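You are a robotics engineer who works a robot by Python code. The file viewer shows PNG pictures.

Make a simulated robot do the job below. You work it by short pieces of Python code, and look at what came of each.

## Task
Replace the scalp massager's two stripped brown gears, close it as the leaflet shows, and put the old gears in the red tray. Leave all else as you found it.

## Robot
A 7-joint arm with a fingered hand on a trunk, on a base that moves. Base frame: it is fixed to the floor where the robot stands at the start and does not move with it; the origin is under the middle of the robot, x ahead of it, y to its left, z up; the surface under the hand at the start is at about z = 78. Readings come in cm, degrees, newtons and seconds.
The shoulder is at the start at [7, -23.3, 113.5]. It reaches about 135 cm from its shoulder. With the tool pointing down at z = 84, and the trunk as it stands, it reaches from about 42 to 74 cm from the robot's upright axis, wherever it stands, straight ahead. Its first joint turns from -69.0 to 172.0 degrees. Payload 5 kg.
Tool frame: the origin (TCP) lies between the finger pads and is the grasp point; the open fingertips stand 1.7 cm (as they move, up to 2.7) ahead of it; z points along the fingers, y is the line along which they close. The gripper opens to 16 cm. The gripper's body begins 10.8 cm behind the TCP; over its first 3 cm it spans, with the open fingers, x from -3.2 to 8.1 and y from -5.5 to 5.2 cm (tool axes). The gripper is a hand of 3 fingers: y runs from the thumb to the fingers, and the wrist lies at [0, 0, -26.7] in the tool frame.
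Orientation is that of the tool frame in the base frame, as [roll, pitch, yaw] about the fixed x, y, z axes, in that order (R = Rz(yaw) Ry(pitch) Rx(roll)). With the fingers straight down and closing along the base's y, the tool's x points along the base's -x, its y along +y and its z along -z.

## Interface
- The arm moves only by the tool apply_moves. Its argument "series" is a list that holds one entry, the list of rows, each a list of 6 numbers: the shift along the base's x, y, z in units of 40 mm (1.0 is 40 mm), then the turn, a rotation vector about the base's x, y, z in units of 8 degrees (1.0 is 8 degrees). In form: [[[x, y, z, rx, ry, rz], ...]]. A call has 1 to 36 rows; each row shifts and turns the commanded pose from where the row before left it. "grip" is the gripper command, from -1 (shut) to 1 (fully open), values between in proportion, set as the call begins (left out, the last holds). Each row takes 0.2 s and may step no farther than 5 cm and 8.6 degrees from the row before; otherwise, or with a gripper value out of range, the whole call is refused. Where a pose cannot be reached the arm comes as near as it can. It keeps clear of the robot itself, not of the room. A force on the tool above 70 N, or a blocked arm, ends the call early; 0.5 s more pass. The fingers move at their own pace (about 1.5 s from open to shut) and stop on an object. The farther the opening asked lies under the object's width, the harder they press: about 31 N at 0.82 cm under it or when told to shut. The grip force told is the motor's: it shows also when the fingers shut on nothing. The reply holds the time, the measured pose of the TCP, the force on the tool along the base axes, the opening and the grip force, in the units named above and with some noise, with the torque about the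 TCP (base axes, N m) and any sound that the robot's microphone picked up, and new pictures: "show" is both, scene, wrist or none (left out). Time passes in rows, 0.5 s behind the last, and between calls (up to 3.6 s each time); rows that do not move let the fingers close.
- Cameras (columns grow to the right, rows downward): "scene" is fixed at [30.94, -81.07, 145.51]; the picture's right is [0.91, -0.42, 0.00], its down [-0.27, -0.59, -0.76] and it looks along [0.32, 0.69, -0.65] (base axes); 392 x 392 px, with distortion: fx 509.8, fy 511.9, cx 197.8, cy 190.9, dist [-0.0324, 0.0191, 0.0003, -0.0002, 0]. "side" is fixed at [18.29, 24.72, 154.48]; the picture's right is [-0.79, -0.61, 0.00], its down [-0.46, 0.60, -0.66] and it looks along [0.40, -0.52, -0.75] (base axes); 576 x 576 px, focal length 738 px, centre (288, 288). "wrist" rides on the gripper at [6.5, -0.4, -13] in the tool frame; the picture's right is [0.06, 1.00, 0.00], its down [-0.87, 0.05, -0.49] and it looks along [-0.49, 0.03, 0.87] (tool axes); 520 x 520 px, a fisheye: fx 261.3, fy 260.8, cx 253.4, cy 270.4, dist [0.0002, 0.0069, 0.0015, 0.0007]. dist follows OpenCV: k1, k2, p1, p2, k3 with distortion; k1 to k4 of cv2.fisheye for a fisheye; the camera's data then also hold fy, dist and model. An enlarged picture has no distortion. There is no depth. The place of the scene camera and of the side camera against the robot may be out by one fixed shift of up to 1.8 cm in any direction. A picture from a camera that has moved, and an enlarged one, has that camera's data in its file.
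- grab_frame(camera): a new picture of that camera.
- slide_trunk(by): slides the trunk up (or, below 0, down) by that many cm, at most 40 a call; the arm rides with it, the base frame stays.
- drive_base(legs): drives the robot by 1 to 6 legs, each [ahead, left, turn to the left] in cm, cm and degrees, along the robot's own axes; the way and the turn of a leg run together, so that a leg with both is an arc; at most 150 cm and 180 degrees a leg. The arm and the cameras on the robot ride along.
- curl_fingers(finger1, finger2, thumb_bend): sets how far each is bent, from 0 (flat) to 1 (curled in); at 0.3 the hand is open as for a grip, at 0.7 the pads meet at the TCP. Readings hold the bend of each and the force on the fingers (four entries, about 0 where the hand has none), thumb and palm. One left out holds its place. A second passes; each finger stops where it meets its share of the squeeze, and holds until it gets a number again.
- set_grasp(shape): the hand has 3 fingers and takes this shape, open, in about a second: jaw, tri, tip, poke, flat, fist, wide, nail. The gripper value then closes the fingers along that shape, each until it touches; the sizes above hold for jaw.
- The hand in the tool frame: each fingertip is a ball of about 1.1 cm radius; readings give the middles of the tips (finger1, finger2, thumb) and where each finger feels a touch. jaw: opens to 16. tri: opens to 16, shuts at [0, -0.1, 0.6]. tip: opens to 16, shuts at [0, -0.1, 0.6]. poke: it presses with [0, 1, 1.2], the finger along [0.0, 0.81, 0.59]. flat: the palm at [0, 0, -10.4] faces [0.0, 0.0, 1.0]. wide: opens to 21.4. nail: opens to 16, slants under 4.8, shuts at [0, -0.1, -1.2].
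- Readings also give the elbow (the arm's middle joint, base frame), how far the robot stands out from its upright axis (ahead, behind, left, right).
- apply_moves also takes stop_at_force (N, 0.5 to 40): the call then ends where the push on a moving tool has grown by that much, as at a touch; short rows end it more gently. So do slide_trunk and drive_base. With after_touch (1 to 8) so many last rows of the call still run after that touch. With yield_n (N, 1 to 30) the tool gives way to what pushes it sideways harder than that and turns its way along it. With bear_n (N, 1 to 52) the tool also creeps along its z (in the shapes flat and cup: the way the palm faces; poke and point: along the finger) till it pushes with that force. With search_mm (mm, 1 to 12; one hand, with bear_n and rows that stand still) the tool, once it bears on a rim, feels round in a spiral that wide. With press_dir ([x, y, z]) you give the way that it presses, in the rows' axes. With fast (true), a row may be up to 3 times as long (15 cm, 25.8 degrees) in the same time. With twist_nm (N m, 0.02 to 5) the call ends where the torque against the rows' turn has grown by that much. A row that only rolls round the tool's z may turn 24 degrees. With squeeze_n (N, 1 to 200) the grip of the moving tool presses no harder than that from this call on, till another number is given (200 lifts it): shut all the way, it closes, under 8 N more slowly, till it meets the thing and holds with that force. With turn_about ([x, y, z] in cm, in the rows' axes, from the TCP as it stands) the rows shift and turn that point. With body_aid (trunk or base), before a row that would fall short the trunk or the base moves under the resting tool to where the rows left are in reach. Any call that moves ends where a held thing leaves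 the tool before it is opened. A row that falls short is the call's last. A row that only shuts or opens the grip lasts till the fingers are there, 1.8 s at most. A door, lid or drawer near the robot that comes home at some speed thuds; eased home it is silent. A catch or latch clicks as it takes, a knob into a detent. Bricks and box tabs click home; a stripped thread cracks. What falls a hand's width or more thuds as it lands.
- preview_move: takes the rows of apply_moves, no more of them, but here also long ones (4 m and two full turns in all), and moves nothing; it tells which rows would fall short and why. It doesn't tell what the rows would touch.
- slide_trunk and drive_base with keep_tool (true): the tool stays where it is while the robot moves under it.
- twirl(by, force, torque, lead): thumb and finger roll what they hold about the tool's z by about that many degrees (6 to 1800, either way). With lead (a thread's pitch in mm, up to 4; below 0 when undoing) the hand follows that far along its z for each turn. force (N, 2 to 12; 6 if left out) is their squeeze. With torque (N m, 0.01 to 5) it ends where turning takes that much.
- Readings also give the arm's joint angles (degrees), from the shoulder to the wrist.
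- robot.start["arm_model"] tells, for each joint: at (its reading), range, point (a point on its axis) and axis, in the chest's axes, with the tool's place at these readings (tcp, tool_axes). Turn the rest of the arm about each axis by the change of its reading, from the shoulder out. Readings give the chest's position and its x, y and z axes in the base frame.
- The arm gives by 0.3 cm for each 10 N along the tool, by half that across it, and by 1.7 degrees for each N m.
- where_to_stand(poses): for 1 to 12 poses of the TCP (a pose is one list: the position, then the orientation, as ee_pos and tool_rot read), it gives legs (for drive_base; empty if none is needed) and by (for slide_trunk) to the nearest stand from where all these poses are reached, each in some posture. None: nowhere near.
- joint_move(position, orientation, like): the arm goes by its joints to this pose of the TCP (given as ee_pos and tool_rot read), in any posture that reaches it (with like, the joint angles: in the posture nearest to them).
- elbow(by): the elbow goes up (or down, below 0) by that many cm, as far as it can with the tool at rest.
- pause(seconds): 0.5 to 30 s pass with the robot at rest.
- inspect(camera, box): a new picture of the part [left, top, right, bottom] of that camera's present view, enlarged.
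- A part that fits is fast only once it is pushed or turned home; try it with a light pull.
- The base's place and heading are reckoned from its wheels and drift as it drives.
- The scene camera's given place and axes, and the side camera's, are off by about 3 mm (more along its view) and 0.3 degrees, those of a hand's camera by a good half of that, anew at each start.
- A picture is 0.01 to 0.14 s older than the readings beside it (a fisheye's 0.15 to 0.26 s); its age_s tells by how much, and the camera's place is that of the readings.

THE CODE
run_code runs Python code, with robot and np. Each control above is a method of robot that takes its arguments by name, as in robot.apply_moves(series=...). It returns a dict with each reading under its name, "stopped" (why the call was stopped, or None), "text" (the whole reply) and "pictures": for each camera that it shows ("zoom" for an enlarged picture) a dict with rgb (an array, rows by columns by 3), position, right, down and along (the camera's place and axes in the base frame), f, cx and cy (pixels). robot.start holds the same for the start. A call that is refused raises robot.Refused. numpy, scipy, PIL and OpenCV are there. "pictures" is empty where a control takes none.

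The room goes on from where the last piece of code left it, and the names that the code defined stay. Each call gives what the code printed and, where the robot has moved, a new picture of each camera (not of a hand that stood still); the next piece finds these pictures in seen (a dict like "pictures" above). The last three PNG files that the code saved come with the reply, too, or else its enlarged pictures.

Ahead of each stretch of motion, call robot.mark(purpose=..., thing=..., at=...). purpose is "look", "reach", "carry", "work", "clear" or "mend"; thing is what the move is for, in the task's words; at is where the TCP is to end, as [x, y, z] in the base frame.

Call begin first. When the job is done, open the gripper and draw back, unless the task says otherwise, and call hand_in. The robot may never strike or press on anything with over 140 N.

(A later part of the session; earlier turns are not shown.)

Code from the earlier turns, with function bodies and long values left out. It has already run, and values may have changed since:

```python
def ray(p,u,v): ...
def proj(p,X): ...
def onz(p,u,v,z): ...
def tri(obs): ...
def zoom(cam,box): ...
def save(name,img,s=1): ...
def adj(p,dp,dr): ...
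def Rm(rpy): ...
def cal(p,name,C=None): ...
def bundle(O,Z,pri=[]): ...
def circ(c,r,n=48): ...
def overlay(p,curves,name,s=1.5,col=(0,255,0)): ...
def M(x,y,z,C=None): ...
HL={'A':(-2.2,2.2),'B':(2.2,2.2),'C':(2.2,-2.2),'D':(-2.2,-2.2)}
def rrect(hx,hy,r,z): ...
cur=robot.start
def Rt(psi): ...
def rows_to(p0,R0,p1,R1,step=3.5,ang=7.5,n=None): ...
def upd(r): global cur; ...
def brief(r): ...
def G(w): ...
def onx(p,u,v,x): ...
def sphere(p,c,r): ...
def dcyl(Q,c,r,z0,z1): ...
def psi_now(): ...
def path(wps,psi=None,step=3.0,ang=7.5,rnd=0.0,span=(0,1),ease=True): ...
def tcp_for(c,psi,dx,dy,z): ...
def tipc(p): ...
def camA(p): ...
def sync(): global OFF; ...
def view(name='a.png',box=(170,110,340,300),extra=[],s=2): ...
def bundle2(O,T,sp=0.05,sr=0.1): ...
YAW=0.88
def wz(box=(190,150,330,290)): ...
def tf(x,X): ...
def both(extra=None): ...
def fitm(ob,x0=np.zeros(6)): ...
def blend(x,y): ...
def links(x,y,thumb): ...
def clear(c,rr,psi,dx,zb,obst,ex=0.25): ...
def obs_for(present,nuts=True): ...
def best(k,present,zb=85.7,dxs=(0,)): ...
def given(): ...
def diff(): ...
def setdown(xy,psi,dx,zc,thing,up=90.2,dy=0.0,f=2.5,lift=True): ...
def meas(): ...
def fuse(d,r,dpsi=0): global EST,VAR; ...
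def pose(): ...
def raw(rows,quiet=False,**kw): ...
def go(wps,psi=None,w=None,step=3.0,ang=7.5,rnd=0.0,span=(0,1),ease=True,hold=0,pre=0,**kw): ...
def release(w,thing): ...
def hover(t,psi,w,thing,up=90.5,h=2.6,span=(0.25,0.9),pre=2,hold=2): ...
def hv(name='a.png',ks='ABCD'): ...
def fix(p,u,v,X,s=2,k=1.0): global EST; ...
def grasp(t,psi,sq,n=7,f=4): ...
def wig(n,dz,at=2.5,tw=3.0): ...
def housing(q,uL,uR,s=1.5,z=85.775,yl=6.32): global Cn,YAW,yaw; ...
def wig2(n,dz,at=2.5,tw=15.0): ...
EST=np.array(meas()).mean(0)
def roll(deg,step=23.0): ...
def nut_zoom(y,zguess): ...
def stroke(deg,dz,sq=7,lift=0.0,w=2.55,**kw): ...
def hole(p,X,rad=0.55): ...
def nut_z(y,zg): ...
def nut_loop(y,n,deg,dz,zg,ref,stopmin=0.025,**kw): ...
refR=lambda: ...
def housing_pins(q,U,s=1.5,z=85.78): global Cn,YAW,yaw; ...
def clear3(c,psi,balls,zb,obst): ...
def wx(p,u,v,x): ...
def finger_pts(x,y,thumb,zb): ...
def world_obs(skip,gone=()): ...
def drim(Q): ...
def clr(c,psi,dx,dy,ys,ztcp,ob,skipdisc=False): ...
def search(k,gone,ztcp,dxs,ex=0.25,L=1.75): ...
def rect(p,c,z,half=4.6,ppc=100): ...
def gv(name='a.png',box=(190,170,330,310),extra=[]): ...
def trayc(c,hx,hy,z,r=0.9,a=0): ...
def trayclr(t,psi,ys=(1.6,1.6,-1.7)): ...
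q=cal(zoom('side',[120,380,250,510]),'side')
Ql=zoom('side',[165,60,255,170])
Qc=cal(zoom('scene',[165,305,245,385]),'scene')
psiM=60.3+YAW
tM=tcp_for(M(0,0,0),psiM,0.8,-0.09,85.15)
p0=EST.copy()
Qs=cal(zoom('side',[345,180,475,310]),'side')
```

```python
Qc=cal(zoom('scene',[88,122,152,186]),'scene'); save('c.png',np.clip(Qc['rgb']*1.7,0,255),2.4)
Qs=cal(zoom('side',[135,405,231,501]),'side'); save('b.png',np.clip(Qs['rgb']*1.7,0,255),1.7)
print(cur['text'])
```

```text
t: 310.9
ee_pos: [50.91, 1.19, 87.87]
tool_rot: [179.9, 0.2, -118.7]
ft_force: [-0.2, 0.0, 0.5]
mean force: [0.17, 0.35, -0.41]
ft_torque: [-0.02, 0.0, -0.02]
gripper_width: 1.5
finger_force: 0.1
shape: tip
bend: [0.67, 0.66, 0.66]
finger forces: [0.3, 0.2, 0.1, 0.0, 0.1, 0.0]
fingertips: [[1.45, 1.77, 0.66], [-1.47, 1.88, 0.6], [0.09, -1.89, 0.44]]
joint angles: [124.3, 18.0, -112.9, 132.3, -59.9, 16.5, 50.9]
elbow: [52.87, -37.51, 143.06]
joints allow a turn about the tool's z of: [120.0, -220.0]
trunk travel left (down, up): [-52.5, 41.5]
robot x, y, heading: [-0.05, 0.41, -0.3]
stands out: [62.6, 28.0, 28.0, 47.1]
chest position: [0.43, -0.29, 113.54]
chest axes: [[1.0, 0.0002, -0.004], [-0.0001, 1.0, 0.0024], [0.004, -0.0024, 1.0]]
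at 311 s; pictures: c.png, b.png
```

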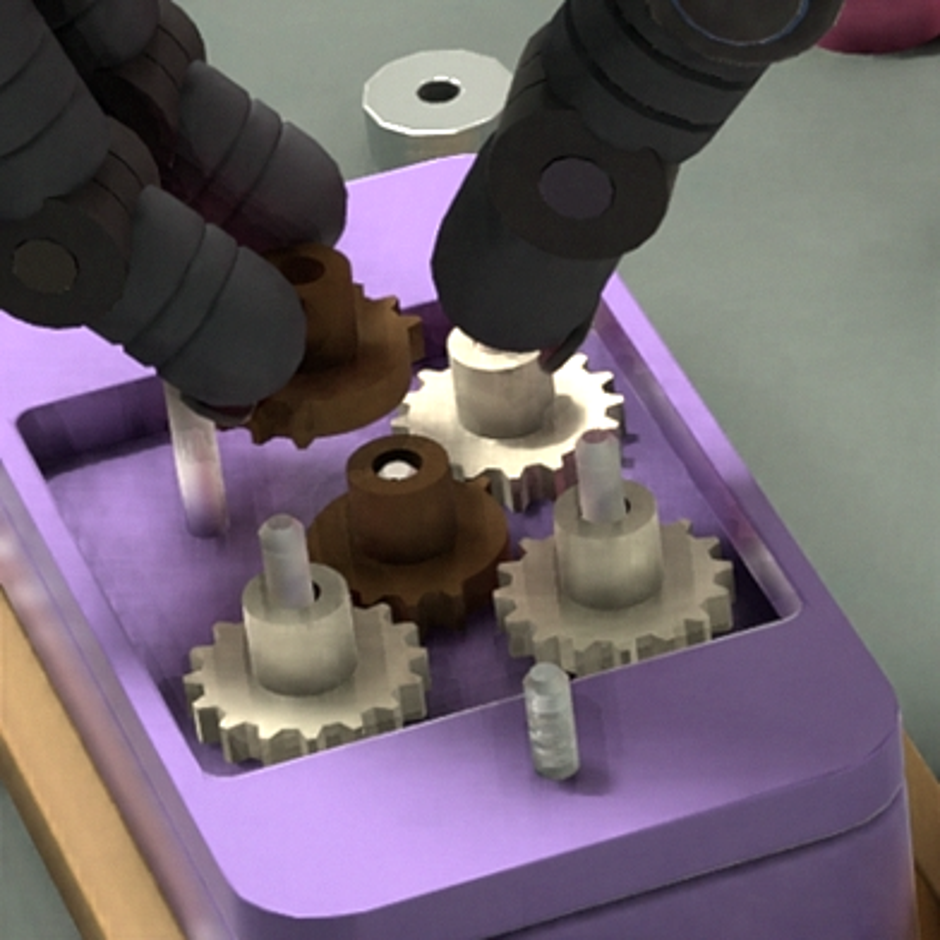

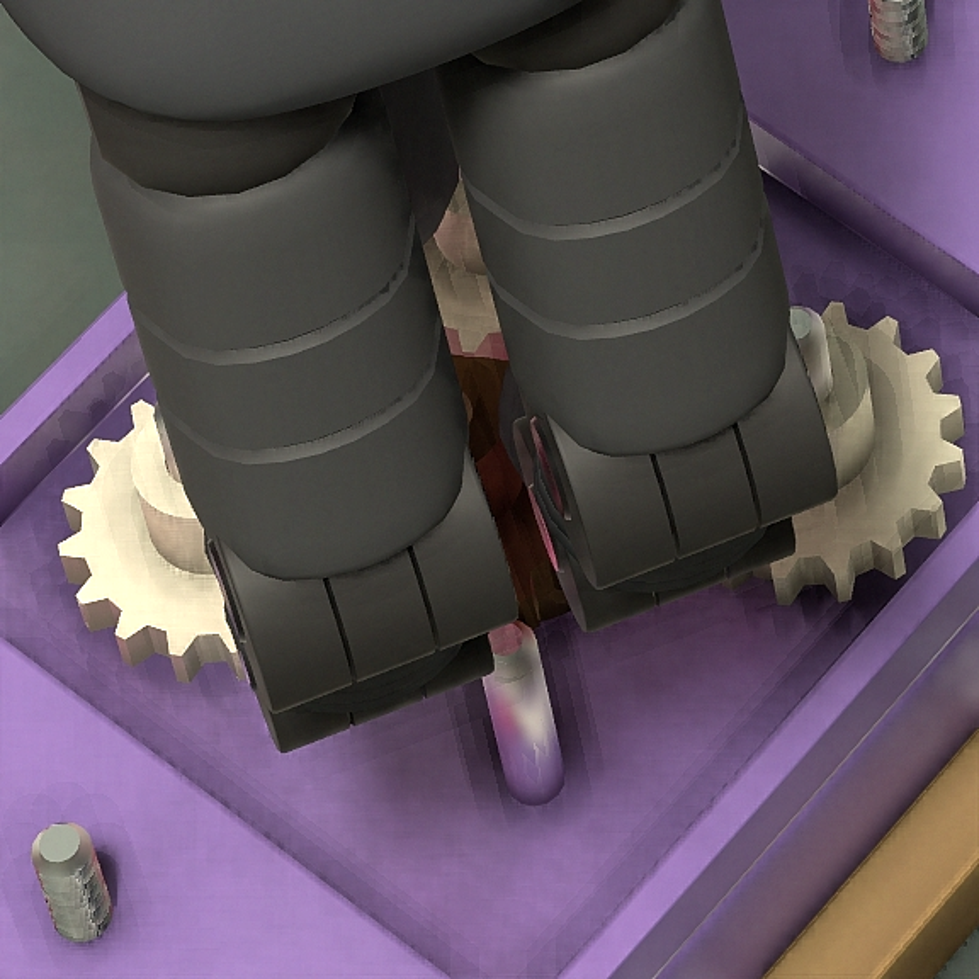

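```python
t=np.array([49.75,-45.7,82.0])
robot.mark(purpose='mend',thing='old brown gear',at=list(t))
r=raw([[0]*6]*5,grip=-1,squeeze_n=3)
print([l for l in r['text'].split('\n') if l.startswith('touch')])
p=gv('a.png')
```

```text
t 313.0 pos [50.93, 1.18, 87.87] rot [179.9, 0.3, -118.7] F [0.1, 0.2, 0.3] T [0.0, 0.02, 0.01] w 0.0 ff 3.3 stop None
   tips [[1.46, 1.08, 0.58], [-1.51, 0.8, 0.51], [0.11, -1.15, 0.52]] ffs [1.4, 1.5, 0.1, 0.0, 2.3, 0.1] J [124.3, 18.0, -112.9, 132.4, -59.8, 16.4, 50.9]
   >> mean force: [0.01, 0.03, -0.02]
   >> touch: [[0.75, 0.71, 0.68], [-0.65, 0.5, 0.76], [0.11, -0.11, 0.74]]
   >> joints allow a turn about the tool's z of: [120.0, -220.0]
   pred [50.835  1.206 87.841] read-pred [ 0.095 -0.026  0.029] cam-pred [-0.065 -0.007 -0.036] EST [50.842  1.198 87.839]
['touch: [[0.75, 0.71, 0.68], [-0.65, 0.5, 0.76], [0.11, -0.11, 0.74]]']
at 313 s; pictures: scene, wrist, side, a.png
```

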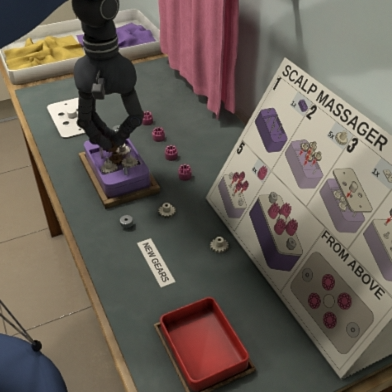

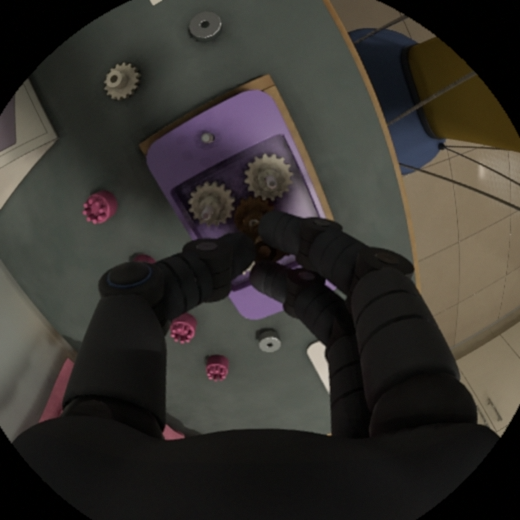

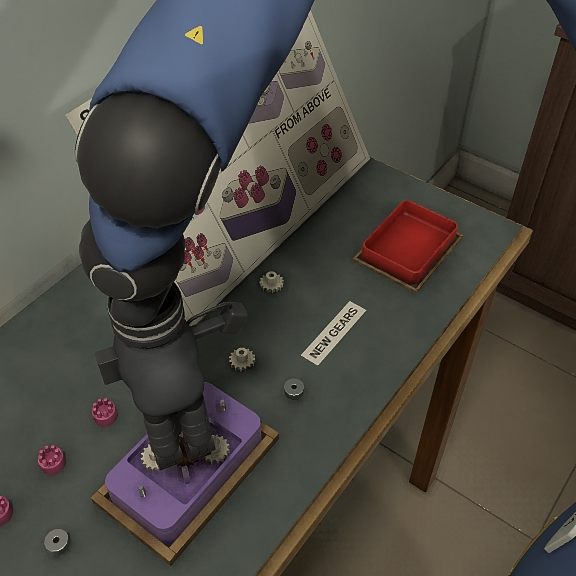

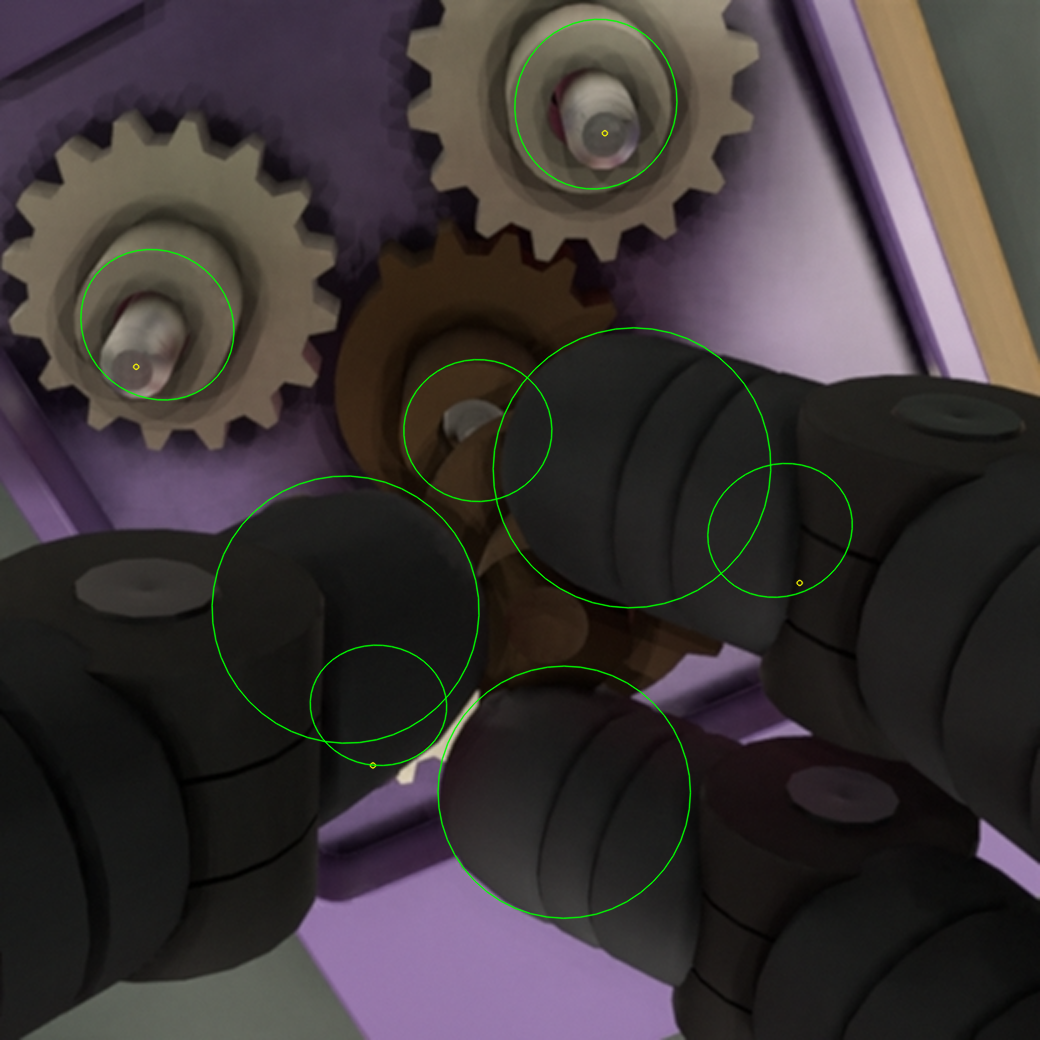

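```python
p0=EST.copy()
r=go([p0+[0,0,2.6],[50.3,-12,90.4],[t[0],t[1],88.5],t+[0,0,1.2]],40,step=3.2,ang=7.5,rnd=1.8,span=(0.1,0.85))
r=go([[t[0],t[1],82.15]],40,step=0.35,ease=False,stop_at_force=2.0)
r=upd(robot.curl_fingers(finger2=0.62,thumb_bend=0.665)); brief(r)
Qc=cal(zoom('scene',[165,305,245,385]),'scene'); save('c.png',np.clip(Qc['rgb']*1.8,0,255),1.5)
p=wz((190,170,330,310)); save('a.png',np.clip(p['rgb']*2.5,0,255),1.5)
```

```text
t 317.4 pos [49.93, -45.79, 83.02] rot [179.9, -0.1, -140.3] F [-0.4, 0.1, 0.1] T [0.02, 0.02, 0.0] w 0.0 ff 2.6 stop None
   tips [[1.46, 1.08, 0.58], [-1.51, 0.8, 0.51], [0.11, -1.15, 0.52]] ffs [1.3, 1.5, 0.0, 0.1, 2.1, 0.0] J [139.3, 73.2, -138.9, 134.3, -80.8, 8.3, 16.3]
   >> touch: [[0.77, 0.62, 0.77], [-0.66, 0.57, 0.7], [0.14, -0.16, 0.77]]
   >> joints allow a turn about the tool's z of: [150.0, -180.0]
   pred [ 49.75 -45.7   83.2 ] read-pred [ 0.18 -0.09 -0.18] cam-pred [ 0.033 -0.061 -0.   ] EST [ 49.842 -45.766  83.122]
t 318.5 pos [49.88, -45.56, 82.32] rot [179.9, -0.2, -139.6] F [0.4, 0.4, 0.6] T [-0.02, 0.01, 0.02] w 0.0 ff 3.1 stop None
   tips [[1.46, 1.08, 0.58], [-1.51, 0.8, 0.51], [0.11, -1.15, 0.52]] ffs [1.8, 1.5, 0.0, 0.1, 2.4, 0.0] J [138.3, 73.2, -139.0, 134.5, -80.1, 7.4, 16.0]
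   >> touch: [[0.72, 0.64, 0.72], [-0.52, 0.48, 0.67], [0.04, -0.09, 0.78]]
   >> joints allow a turn about the tool's z of: [150.0, -180.0]
   pred [ 49.75 -45.7   82.15] read-pred [0.13 0.14 0.17] cam-pred [0.039 0.151 0.058] EST [ 49.792 -45.628  82.206]
t 319.4 pos [49.71, -45.62, 82.22] rot [179.8, -0.2, -139.7] F [0.6, -0.1, 0.0] T [-0.03, -0.01, -0.01] w 1.48 ff 0.4 stop None
   tips [[1.46, 1.08, 0.58], [-1.44, 1.04, 0.59], [0.02, -1.53, 0.5]] ffs [0.9, 0.8, 0.1, 0.0, 0.0, 0.0] J [138.3, 73.3, -139.1, 134.5, -80.2, 7.3, 15.9]
   >> mean force: [-0.33, 0.07, 0.36]
   >> touch: [[0.64, 0.71, 0.69], [-0.62, 0.61, 0.69], -]
at 319 s; pictures: scene, wrist, side, c.png, a.png
```

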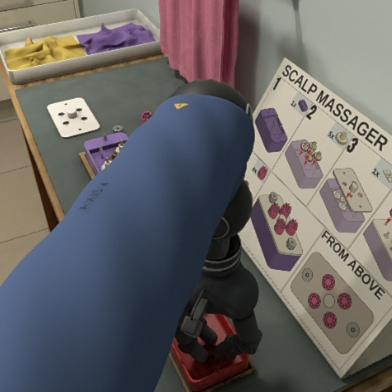

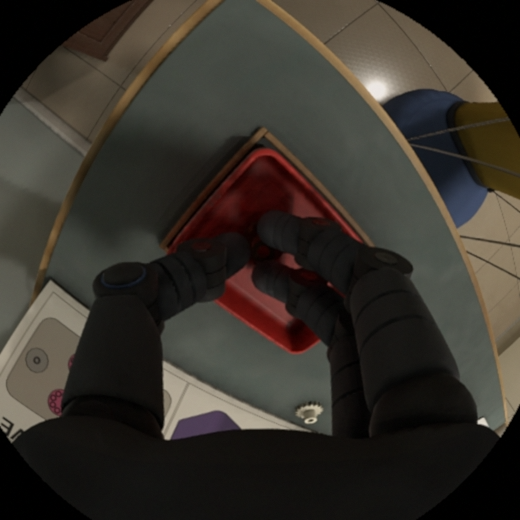

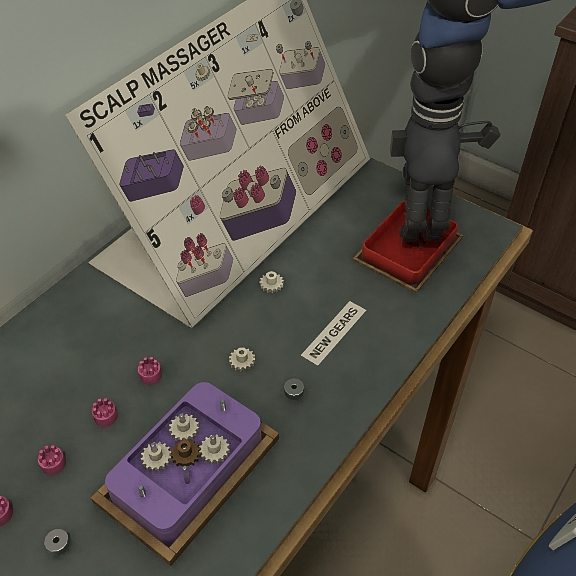

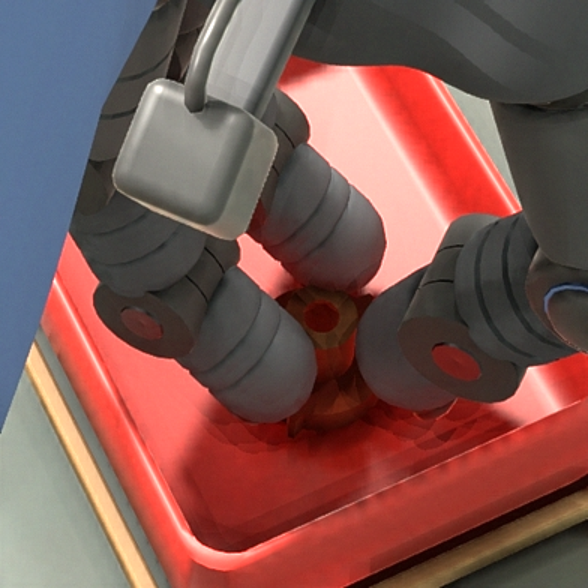

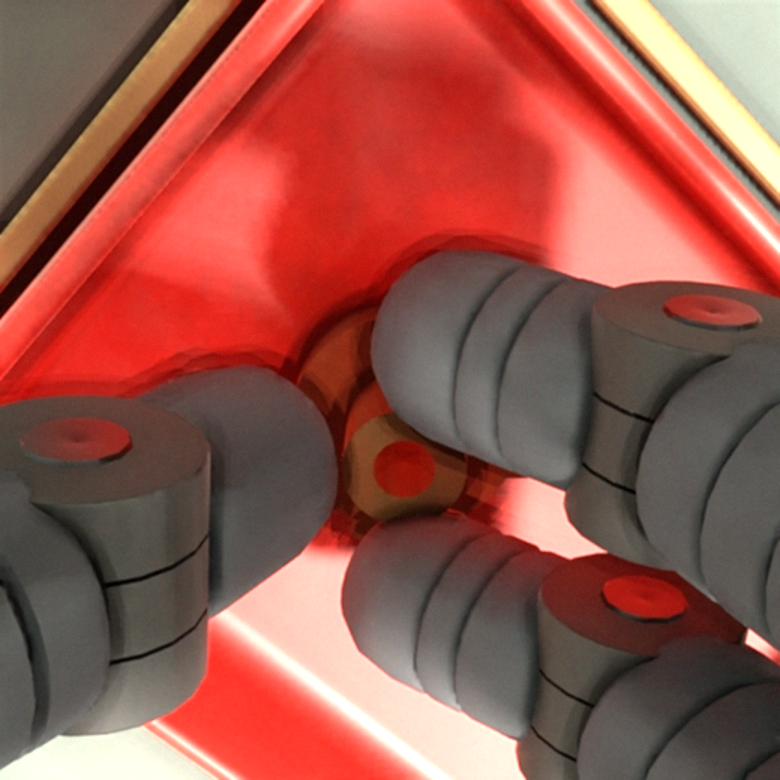

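```python
r=raw([[0]*6]*2,squeeze_n=200)
p=wz((190,170,330,310)); save('a.png',np.clip(p['rgb']*2.5,0,255),1.5)
```

```text
t 320.4 pos [49.71, -45.62, 82.22] rot [179.8, -0.2, -139.7] F [-1.3, -0.8, 0.6] T [0.01, 0.03, 0.0] w 1.87 ff 0.1 stop stopped in row 2: the held thing left the tool; the commanded pose is now the measured one
   tips [[1.46, 1.08, 0.58], [-1.44, 2.56, 0.61], [-0.01, -1.9, 0.49]] ffs [0.0, 0.1, 0.0, 0.1, 0.0, 0.0] J [138.3, 73.3, -139.1, 134.5, -80.2, 7.3, 15.9]
   >> mean force: [-0.04, 0.05, -0.05]
   >> joints allow a turn about the tool's z of: [150.0, -180.0]
   >> stopped in row 2: the held thing left the tool; the commanded pose is now the measured one
   pred [ 49.792 -45.628  82.206] read-pred [-0.082  0.008  0.014] cam-pred [-0.179 -0.012  0.023] EST [ 49.744 -45.629  82.213]
at 320 s; pictures: scene, wrist, side, a.png
```

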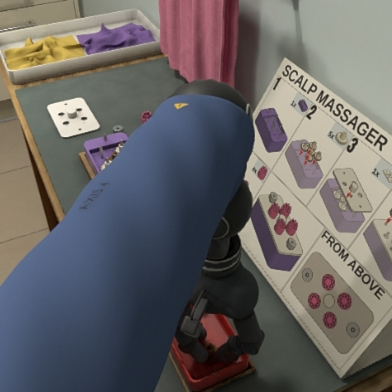

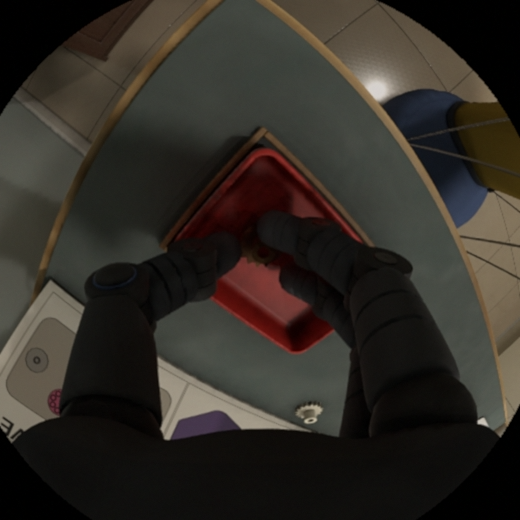

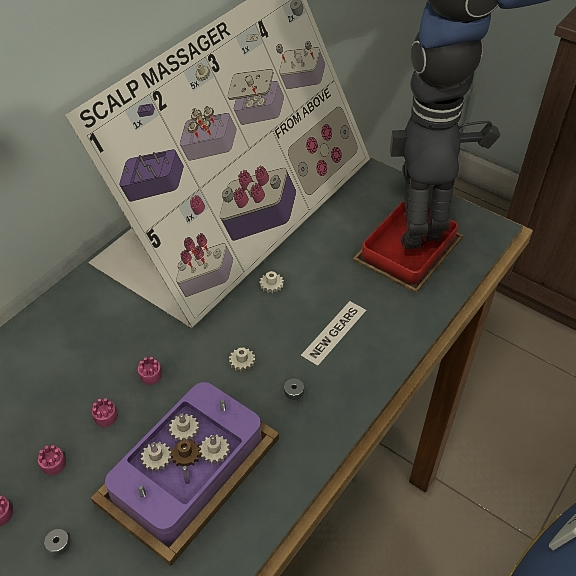

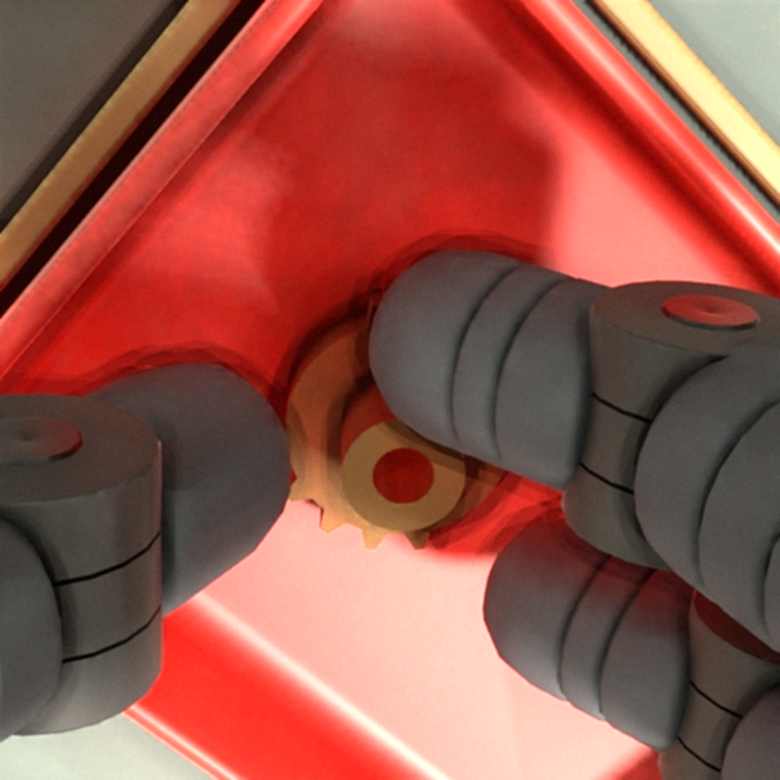

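```python
q=cal(zoom('side',[120,380,250,510]),'side'); overlay(q,[M(*HL[k],85.78)[None] for k in 'ABCD']+[circ(M(0,0,84.57),0.7)],'c.png',1.5)
robot.mark(purpose='clear',thing='old brown gear',at=[EST[0],EST[1],84.5])
r=raw([[0,0,0.5/4,0,0,0],[0,0,1.0/4,0,0,0],[0,0,1.2/4,0,0,0]],quiet=True)
p0=EST.copy(); robot.mark(purpose='reach',thing='old brown middle gear',at=list(tM))
r=go([p0+[0,0,2.5],[50.3,-14,90.2],[tM[0],tM[1],90.2],[tM[0],tM[1],87.6]],psiM,w=1.4,step=3.2,ang=7.5,rnd=2.0,span=(0.1,0.85),hold=2)
p=gv('a.png'); Qs=cal(zoom('side',[345,180,475,310]),'side'); save('b.png',Qs['rgb'],1.2)
```

```text
t 325.5 pos [50.8, 1.3, 87.73] rot [-180.0, -0.2, -119.0] F [-0.2, -0.4, -0.1] T [0.01, 0.01, 0.01] w 1.51 ff 0.1 stop None
   tips [[1.5, 1.71, 0.61], [-1.47, 1.82, 0.59], [-0.01, -1.9, 0.49]] ffs [0.1, 0.1, 0.1, 0.1, 0.0, 0.0] J [124.5, 17.3, -113.4, 132.4, -59.5, 16.4, 51.6]
   >> mean force: [0.06, 0.23, 0.0]
   >> joints allow a turn about the tool's z of: [120.0, -220.0]
   pred [50.869  1.246 87.6  ] read-pred [-0.069  0.054  0.13 ] cam-pred [-0.153 -0.032  0.127] EST [50.773  1.255 87.711]
at 326 s; pictures: scene, wrist, side, c.png, a.png, b.png
```

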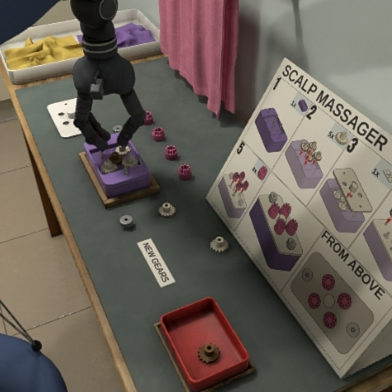

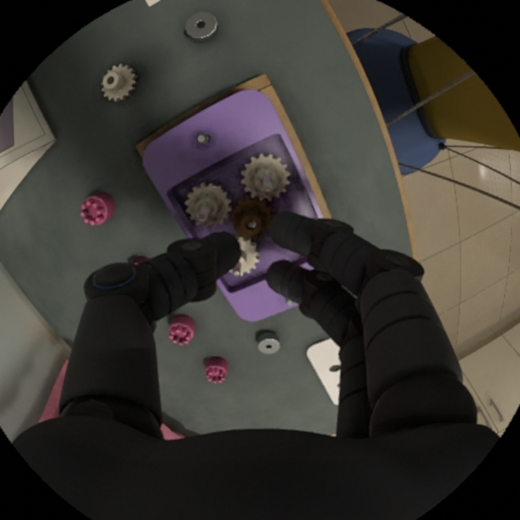

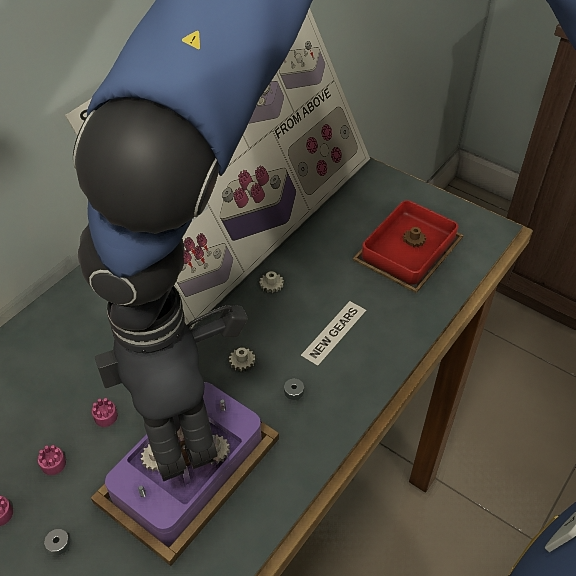

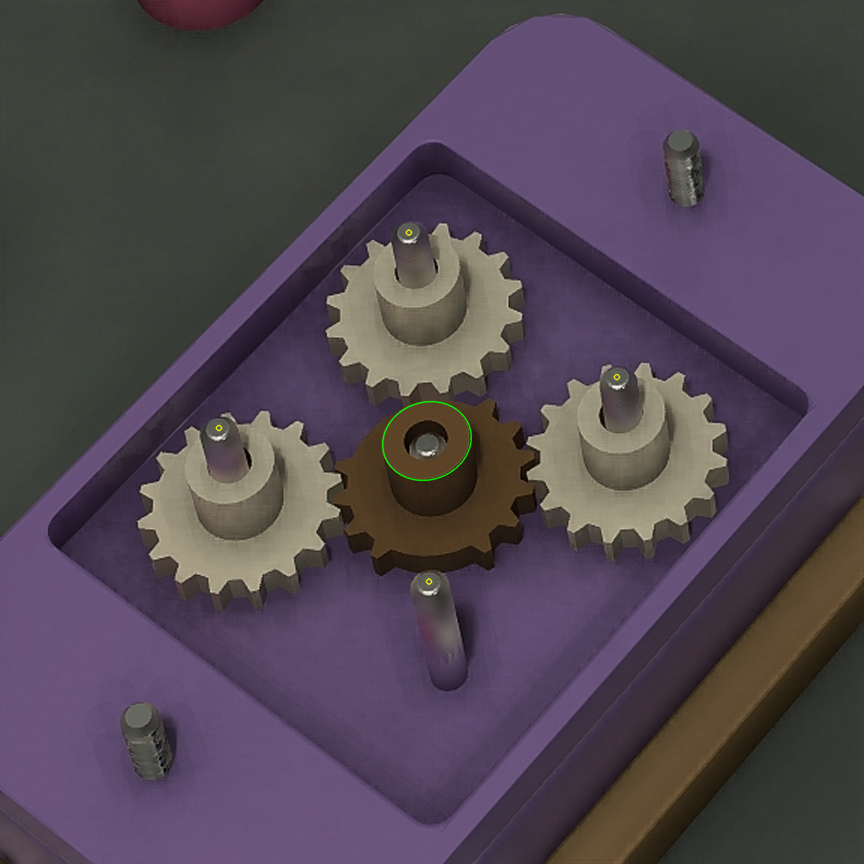

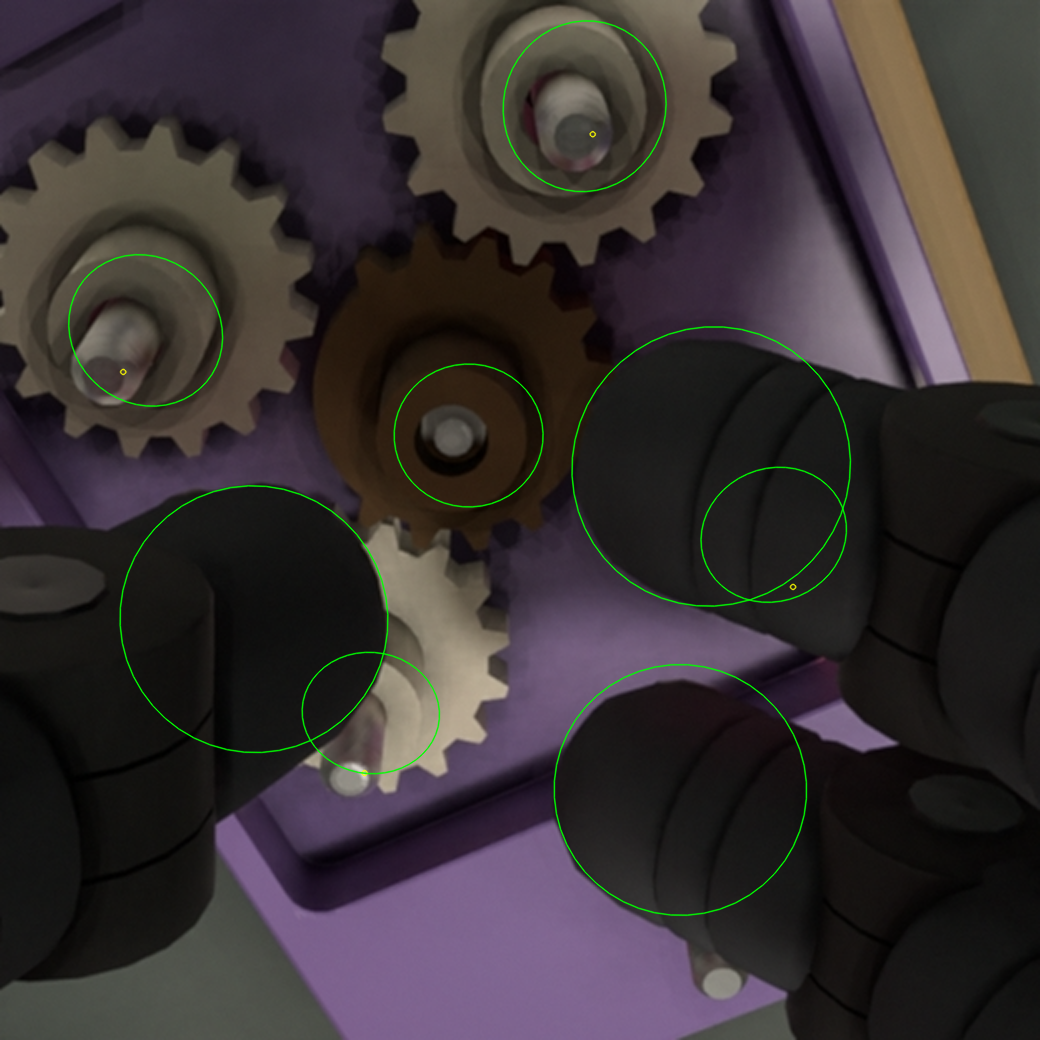

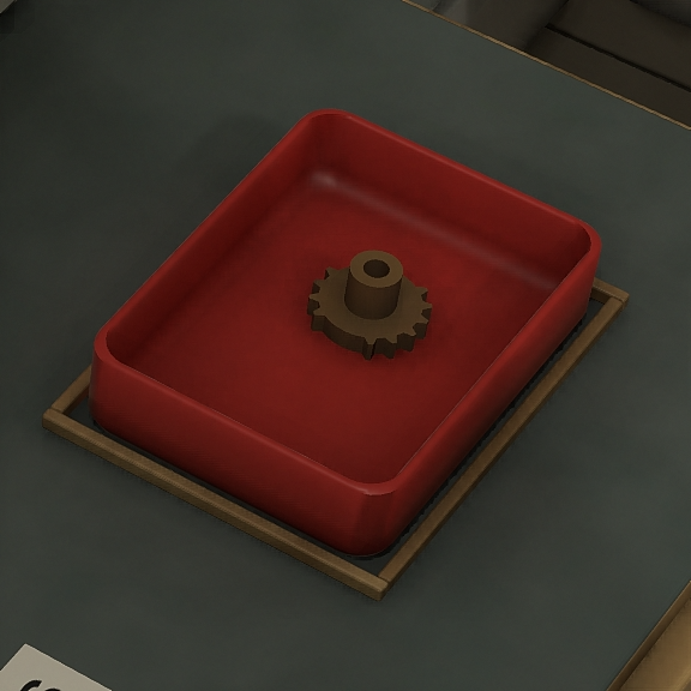

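```python
fix(p,452,437,M(0,0,84.57)); print(EST,tM)
tM[2]=85.18
r=go([[tM[0],tM[1],87.2],tM],psiM,step=0.45,ease=False,span=(0,0.2),stop_at_force=2.0,hold=2)
p=gv('a.png')
Qc=cal(zoom('scene',[88,122,152,186]),'scene'); save('c.png',np.clip(Qc['rgb']*1.7,0,255),2.4)
```

```text
fix [-0.141  0.066  0.   ]
[50.632  1.322 87.711] [50.869  1.246 85.15 ]
t 327.6 pos [51.0, 1.13, 85.26] rot [-180.0, -0.2, -119.0] F [-0.3, 0.3, 0.4] T [-0.04, -0.04, 0.01] w 1.52 ff 0.1 stop stopped in row 8: the force on the tool changed by as much as was asked; the commanded pose now lies on the row's line, as far along as the tool got
   tips [[1.5, 1.71, 0.61], [-1.47, 1.82, 0.59], [-0.01, -1.9, 0.49]] ffs [0.0, 0.0, 0.1, 0.1, 0.6, 0.0] J [122.7, 16.7, -115.0, 132.1, -58.9, 13.7, 51.2]
   >> mean force: [1.18, 0.17, 2.96]
   >> touch: [-, -, [0.51, -2.06, 1.91]]
   >> joints allow a turn about the tool's z of: [120.0, -220.0]
   >> stopped in row 8: the force on the tool changed by as much as was asked; the commanded pose now lies on the row's line, as far along as the tool got
   pred [50.869  1.246 85.18 ] read-pred [ 0.131 -0.116  0.08 ] cam-pred [ 0.167 -0.072  0.077] EST [51.017  1.222 85.258]
at 328 s; pictures: scene, wrist, side, a.png, c.png
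```

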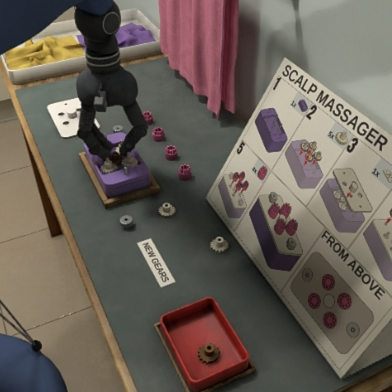

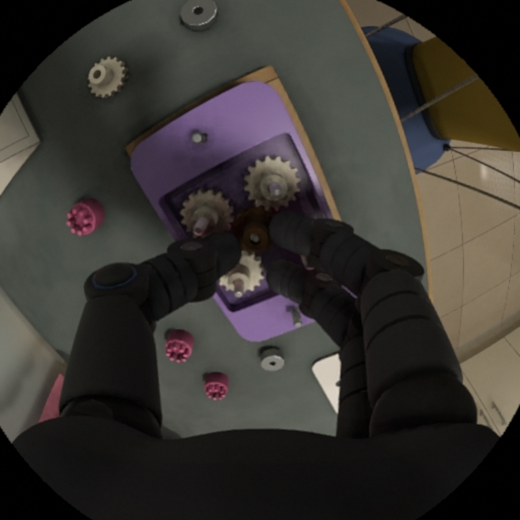

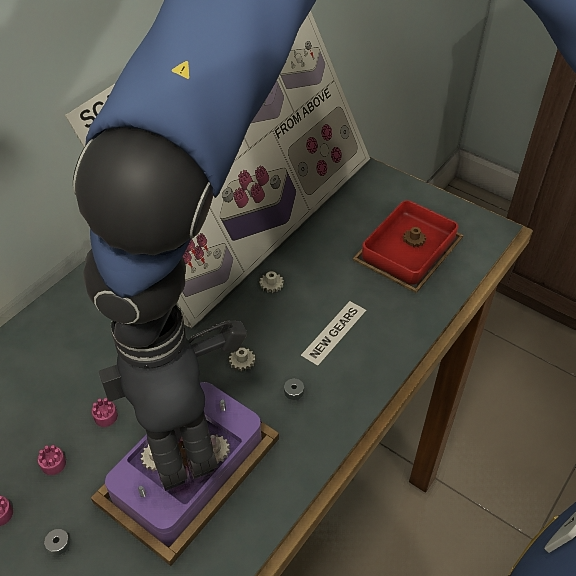

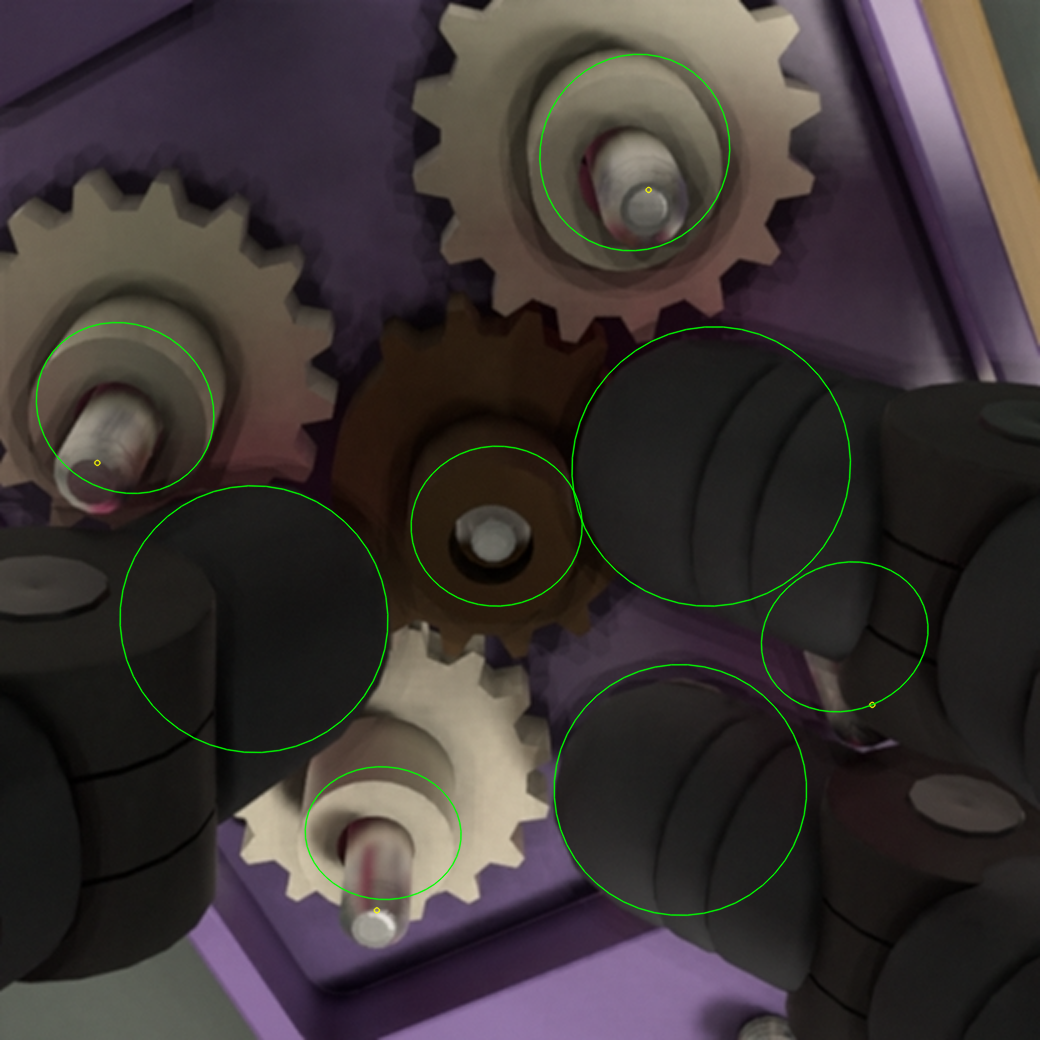

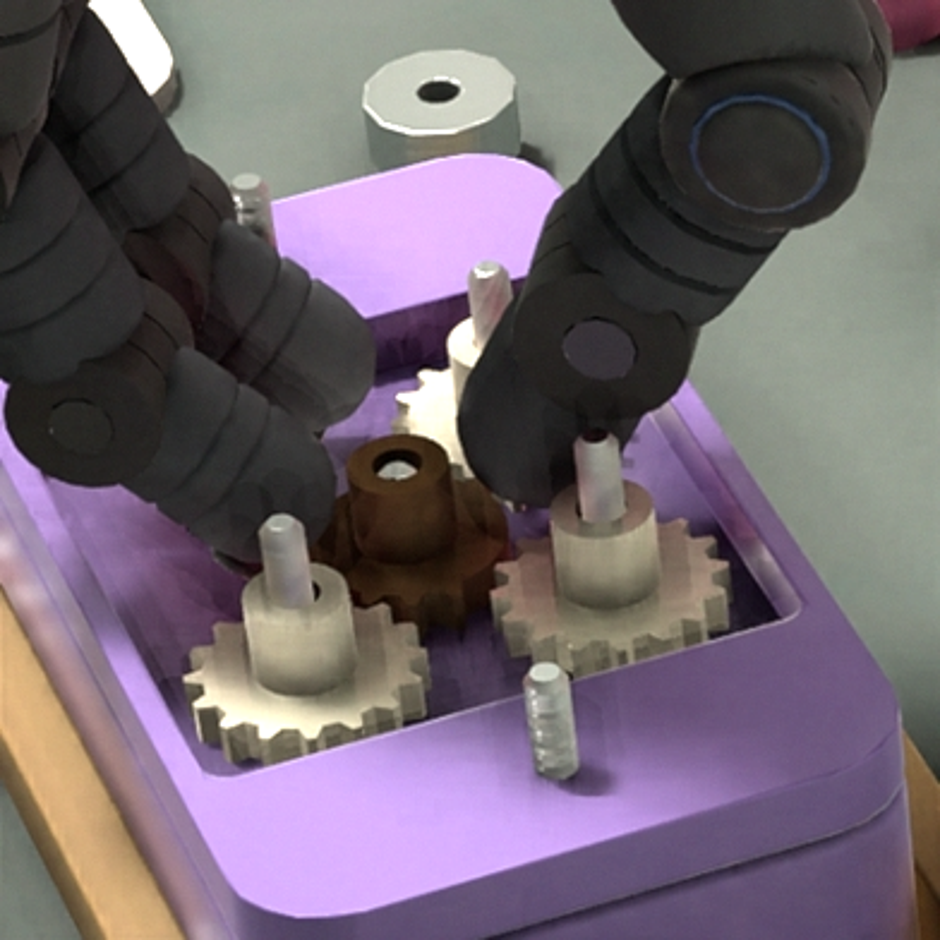

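```python
fix(p,491,543,M(0,0,84.57)); print(EST, Rt(psiM).inv().apply(M(0,0,84.57)-EST))
r=raw([[0,0,0.03/4,0,0,0]],squeeze_n=4,quiet=True)
r=upd(robot.curl_fingers(finger1=0.72,thumb_bend=0.72)); brief(r)
p=gv('a.png')
```

```text
fix [-0.098 -0.1    0.   ]
[50.92   1.122 85.258] [0.716 0.014 0.688]
t 329.4 pos [51.02, 1.13, 85.44] rot [-180.0, -0.2, -119.0] F [-1.1, 0.2, 0.1] T [-0.06, -0.03, -0.01] w 1.87 ff 0.9 stop None
   tips [[1.5, 1.44, 0.6], [-1.47, 1.82, 0.59], [0.02, -1.66, 0.57]] ffs [1.4, 0.0, 0.0, 0.0, 1.1, 0.1] J [122.7, 16.8, -114.9, 132.1, -58.9, 13.9, 51.1]
   >> mean force: [0.05, -0.23, 0.36]
   >> touch: [[1.21, 0.65, 0.67], -, [0.45, -0.55, 0.71]]
at 329 s; pictures: scene, wrist, side, a.png
```

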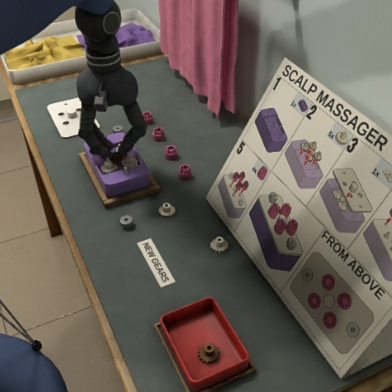

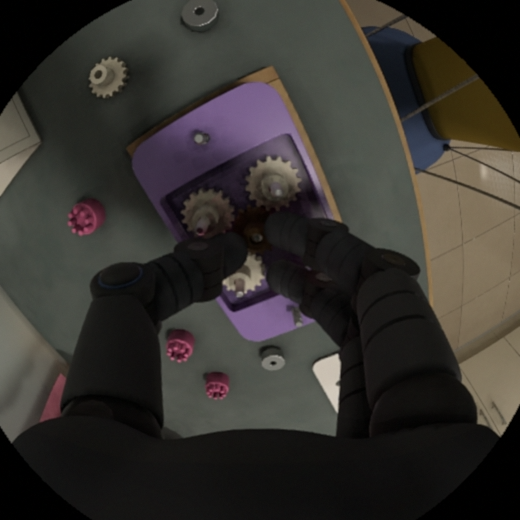

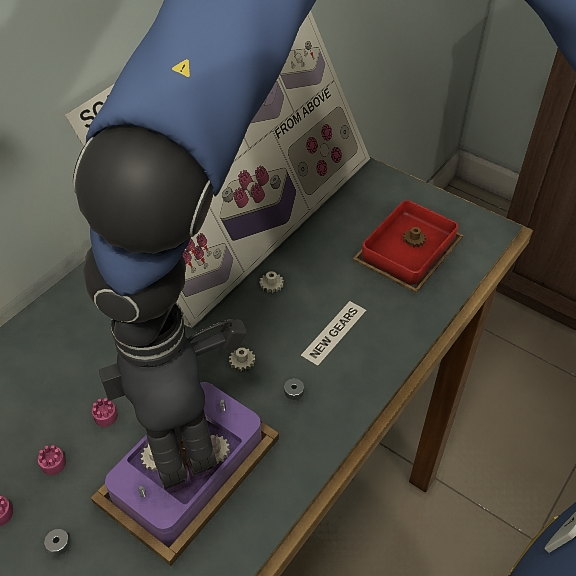

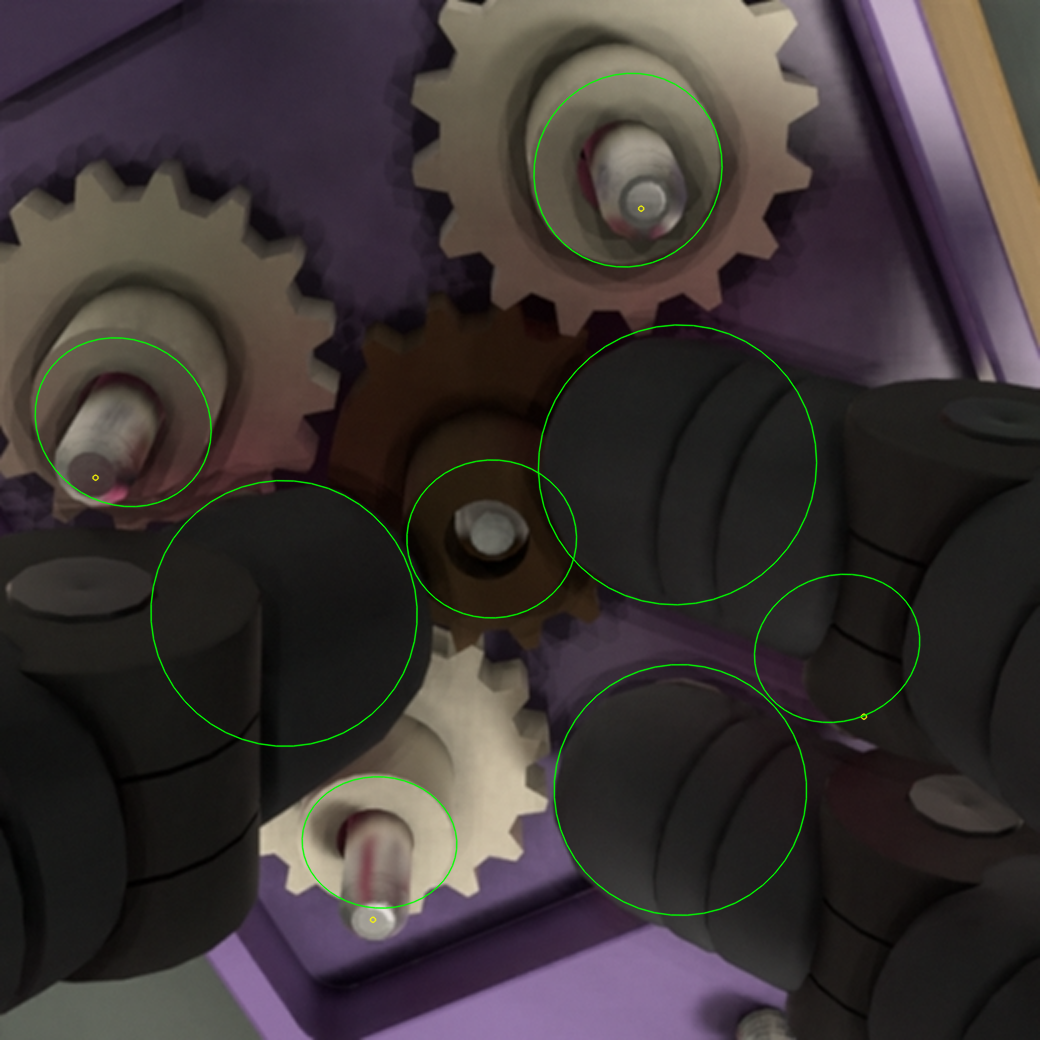

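```python
robot.mark(purpose='carry',thing='old brown middle gear',at=[49.6,-41.6,82.2])
r=go([EST+[0,0,0.5],EST+[0,0,3.7]],psiM,step=0.45,ease=False,stop_at_force=3,pre=1,hold=1)
p=gv('a.png')
Qc=cal(zoom('scene',[88,110,152,174]),'scene'); save('c.png',np.clip(Qc['rgb']*1.7,0,255),2.4)
for psi in (40,60,75,90):
    for t in ([49.7,-41.2,82.2],[49.7,-41.6,82.2],[49.7,-42.0,82.2]): print(psi,t,trayclr(t,psi,(1.8,1.8,-2.0)),(np.array(t)+Rt(psi).apply([0.75,-0.1,0]))[:2])
print(onz(Qs,376/1.2,268/1.2,81.3))
```

```text
t 331.6 pos [51.25, 1.27, 87.86] rot [-180.0, -0.2, -119.0] F [0.2, 0.1, 0.1] T [0.01, 0.03, -0.02] w 1.56 ff 0.0 stop stopped in row 9: the held thing left the tool; the commanded pose is now the measured one
   tips [[1.41, 1.34, 0.62], [-1.47, 1.82, 0.59], [0.08, -1.41, 0.45]] ffs [0.0, 0.1, 0.0, 0.1, 0.0, 0.0] J [124.5, 17.7, -113.3, 132.0, -59.8, 16.7, 51.0]
   >> joints allow a turn about the tool's z of: [120.0, -220.0]
   >> stopped in row 9: the held thing left the tool; the commanded pose is now the measured one
   pred [50.923  1.114 89.022] read-pred [ 0.327  0.156 -1.162] cam-pred [ 0.114  0.03  -1.265] EST [50.987  1.141 87.815]
40 [49.7, -41.2, 82.2] [ 0.44 -0.66  0.9 ] [ 49.19  -41.759]
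40 [49.7, -41.6, 82.2] [ 0.44 -0.38  0.9 ] [ 49.19  -42.159]
40 [49.7, -42.0, 82.2] [ 0.44 -0.09  0.9 ] [ 49.19  -42.559]
60 [49.7, -41.2, 82.2] [ 0.17 -0.36  0.4 ] [ 49.412 -41.9  ]
60 [49.7, -41.6, 82.2] [ 0.17 -0.03  0.4 ] [ 49.412 -42.3  ]
60 [49.7, -42.0, 82.2] [0.17 0.31 0.4 ] [ 49.412 -42.7  ]
75 [49.7, -41.2, 82.2] [0.17 0.12 0.2 ] [ 49.602 -41.95 ]
75 [49.7, -41.6, 82.2] [0.17 0.5  0.2 ] [ 49.602 -42.35 ]
75 [49.7, -42.0, 82.2] [0.17 0.68 0.2 ] [ 49.602 -42.75 ]
90 [49.7, -41.2, 82.2] [0.34 0.34 0.15] [ 49.8  -41.95]
90 [49.7, -41.6, 82.2] [0.34 0.34 0.15] [ 49.8  -42.35]
90 [49.7, -42.0, 82.2] [0.34 0.34 0.15] [ 49.8  -42.75]
[ 49.498 -45.479  81.3  ]
at 332 s; pictures: scene, wrist, side, a.png, c.png
```

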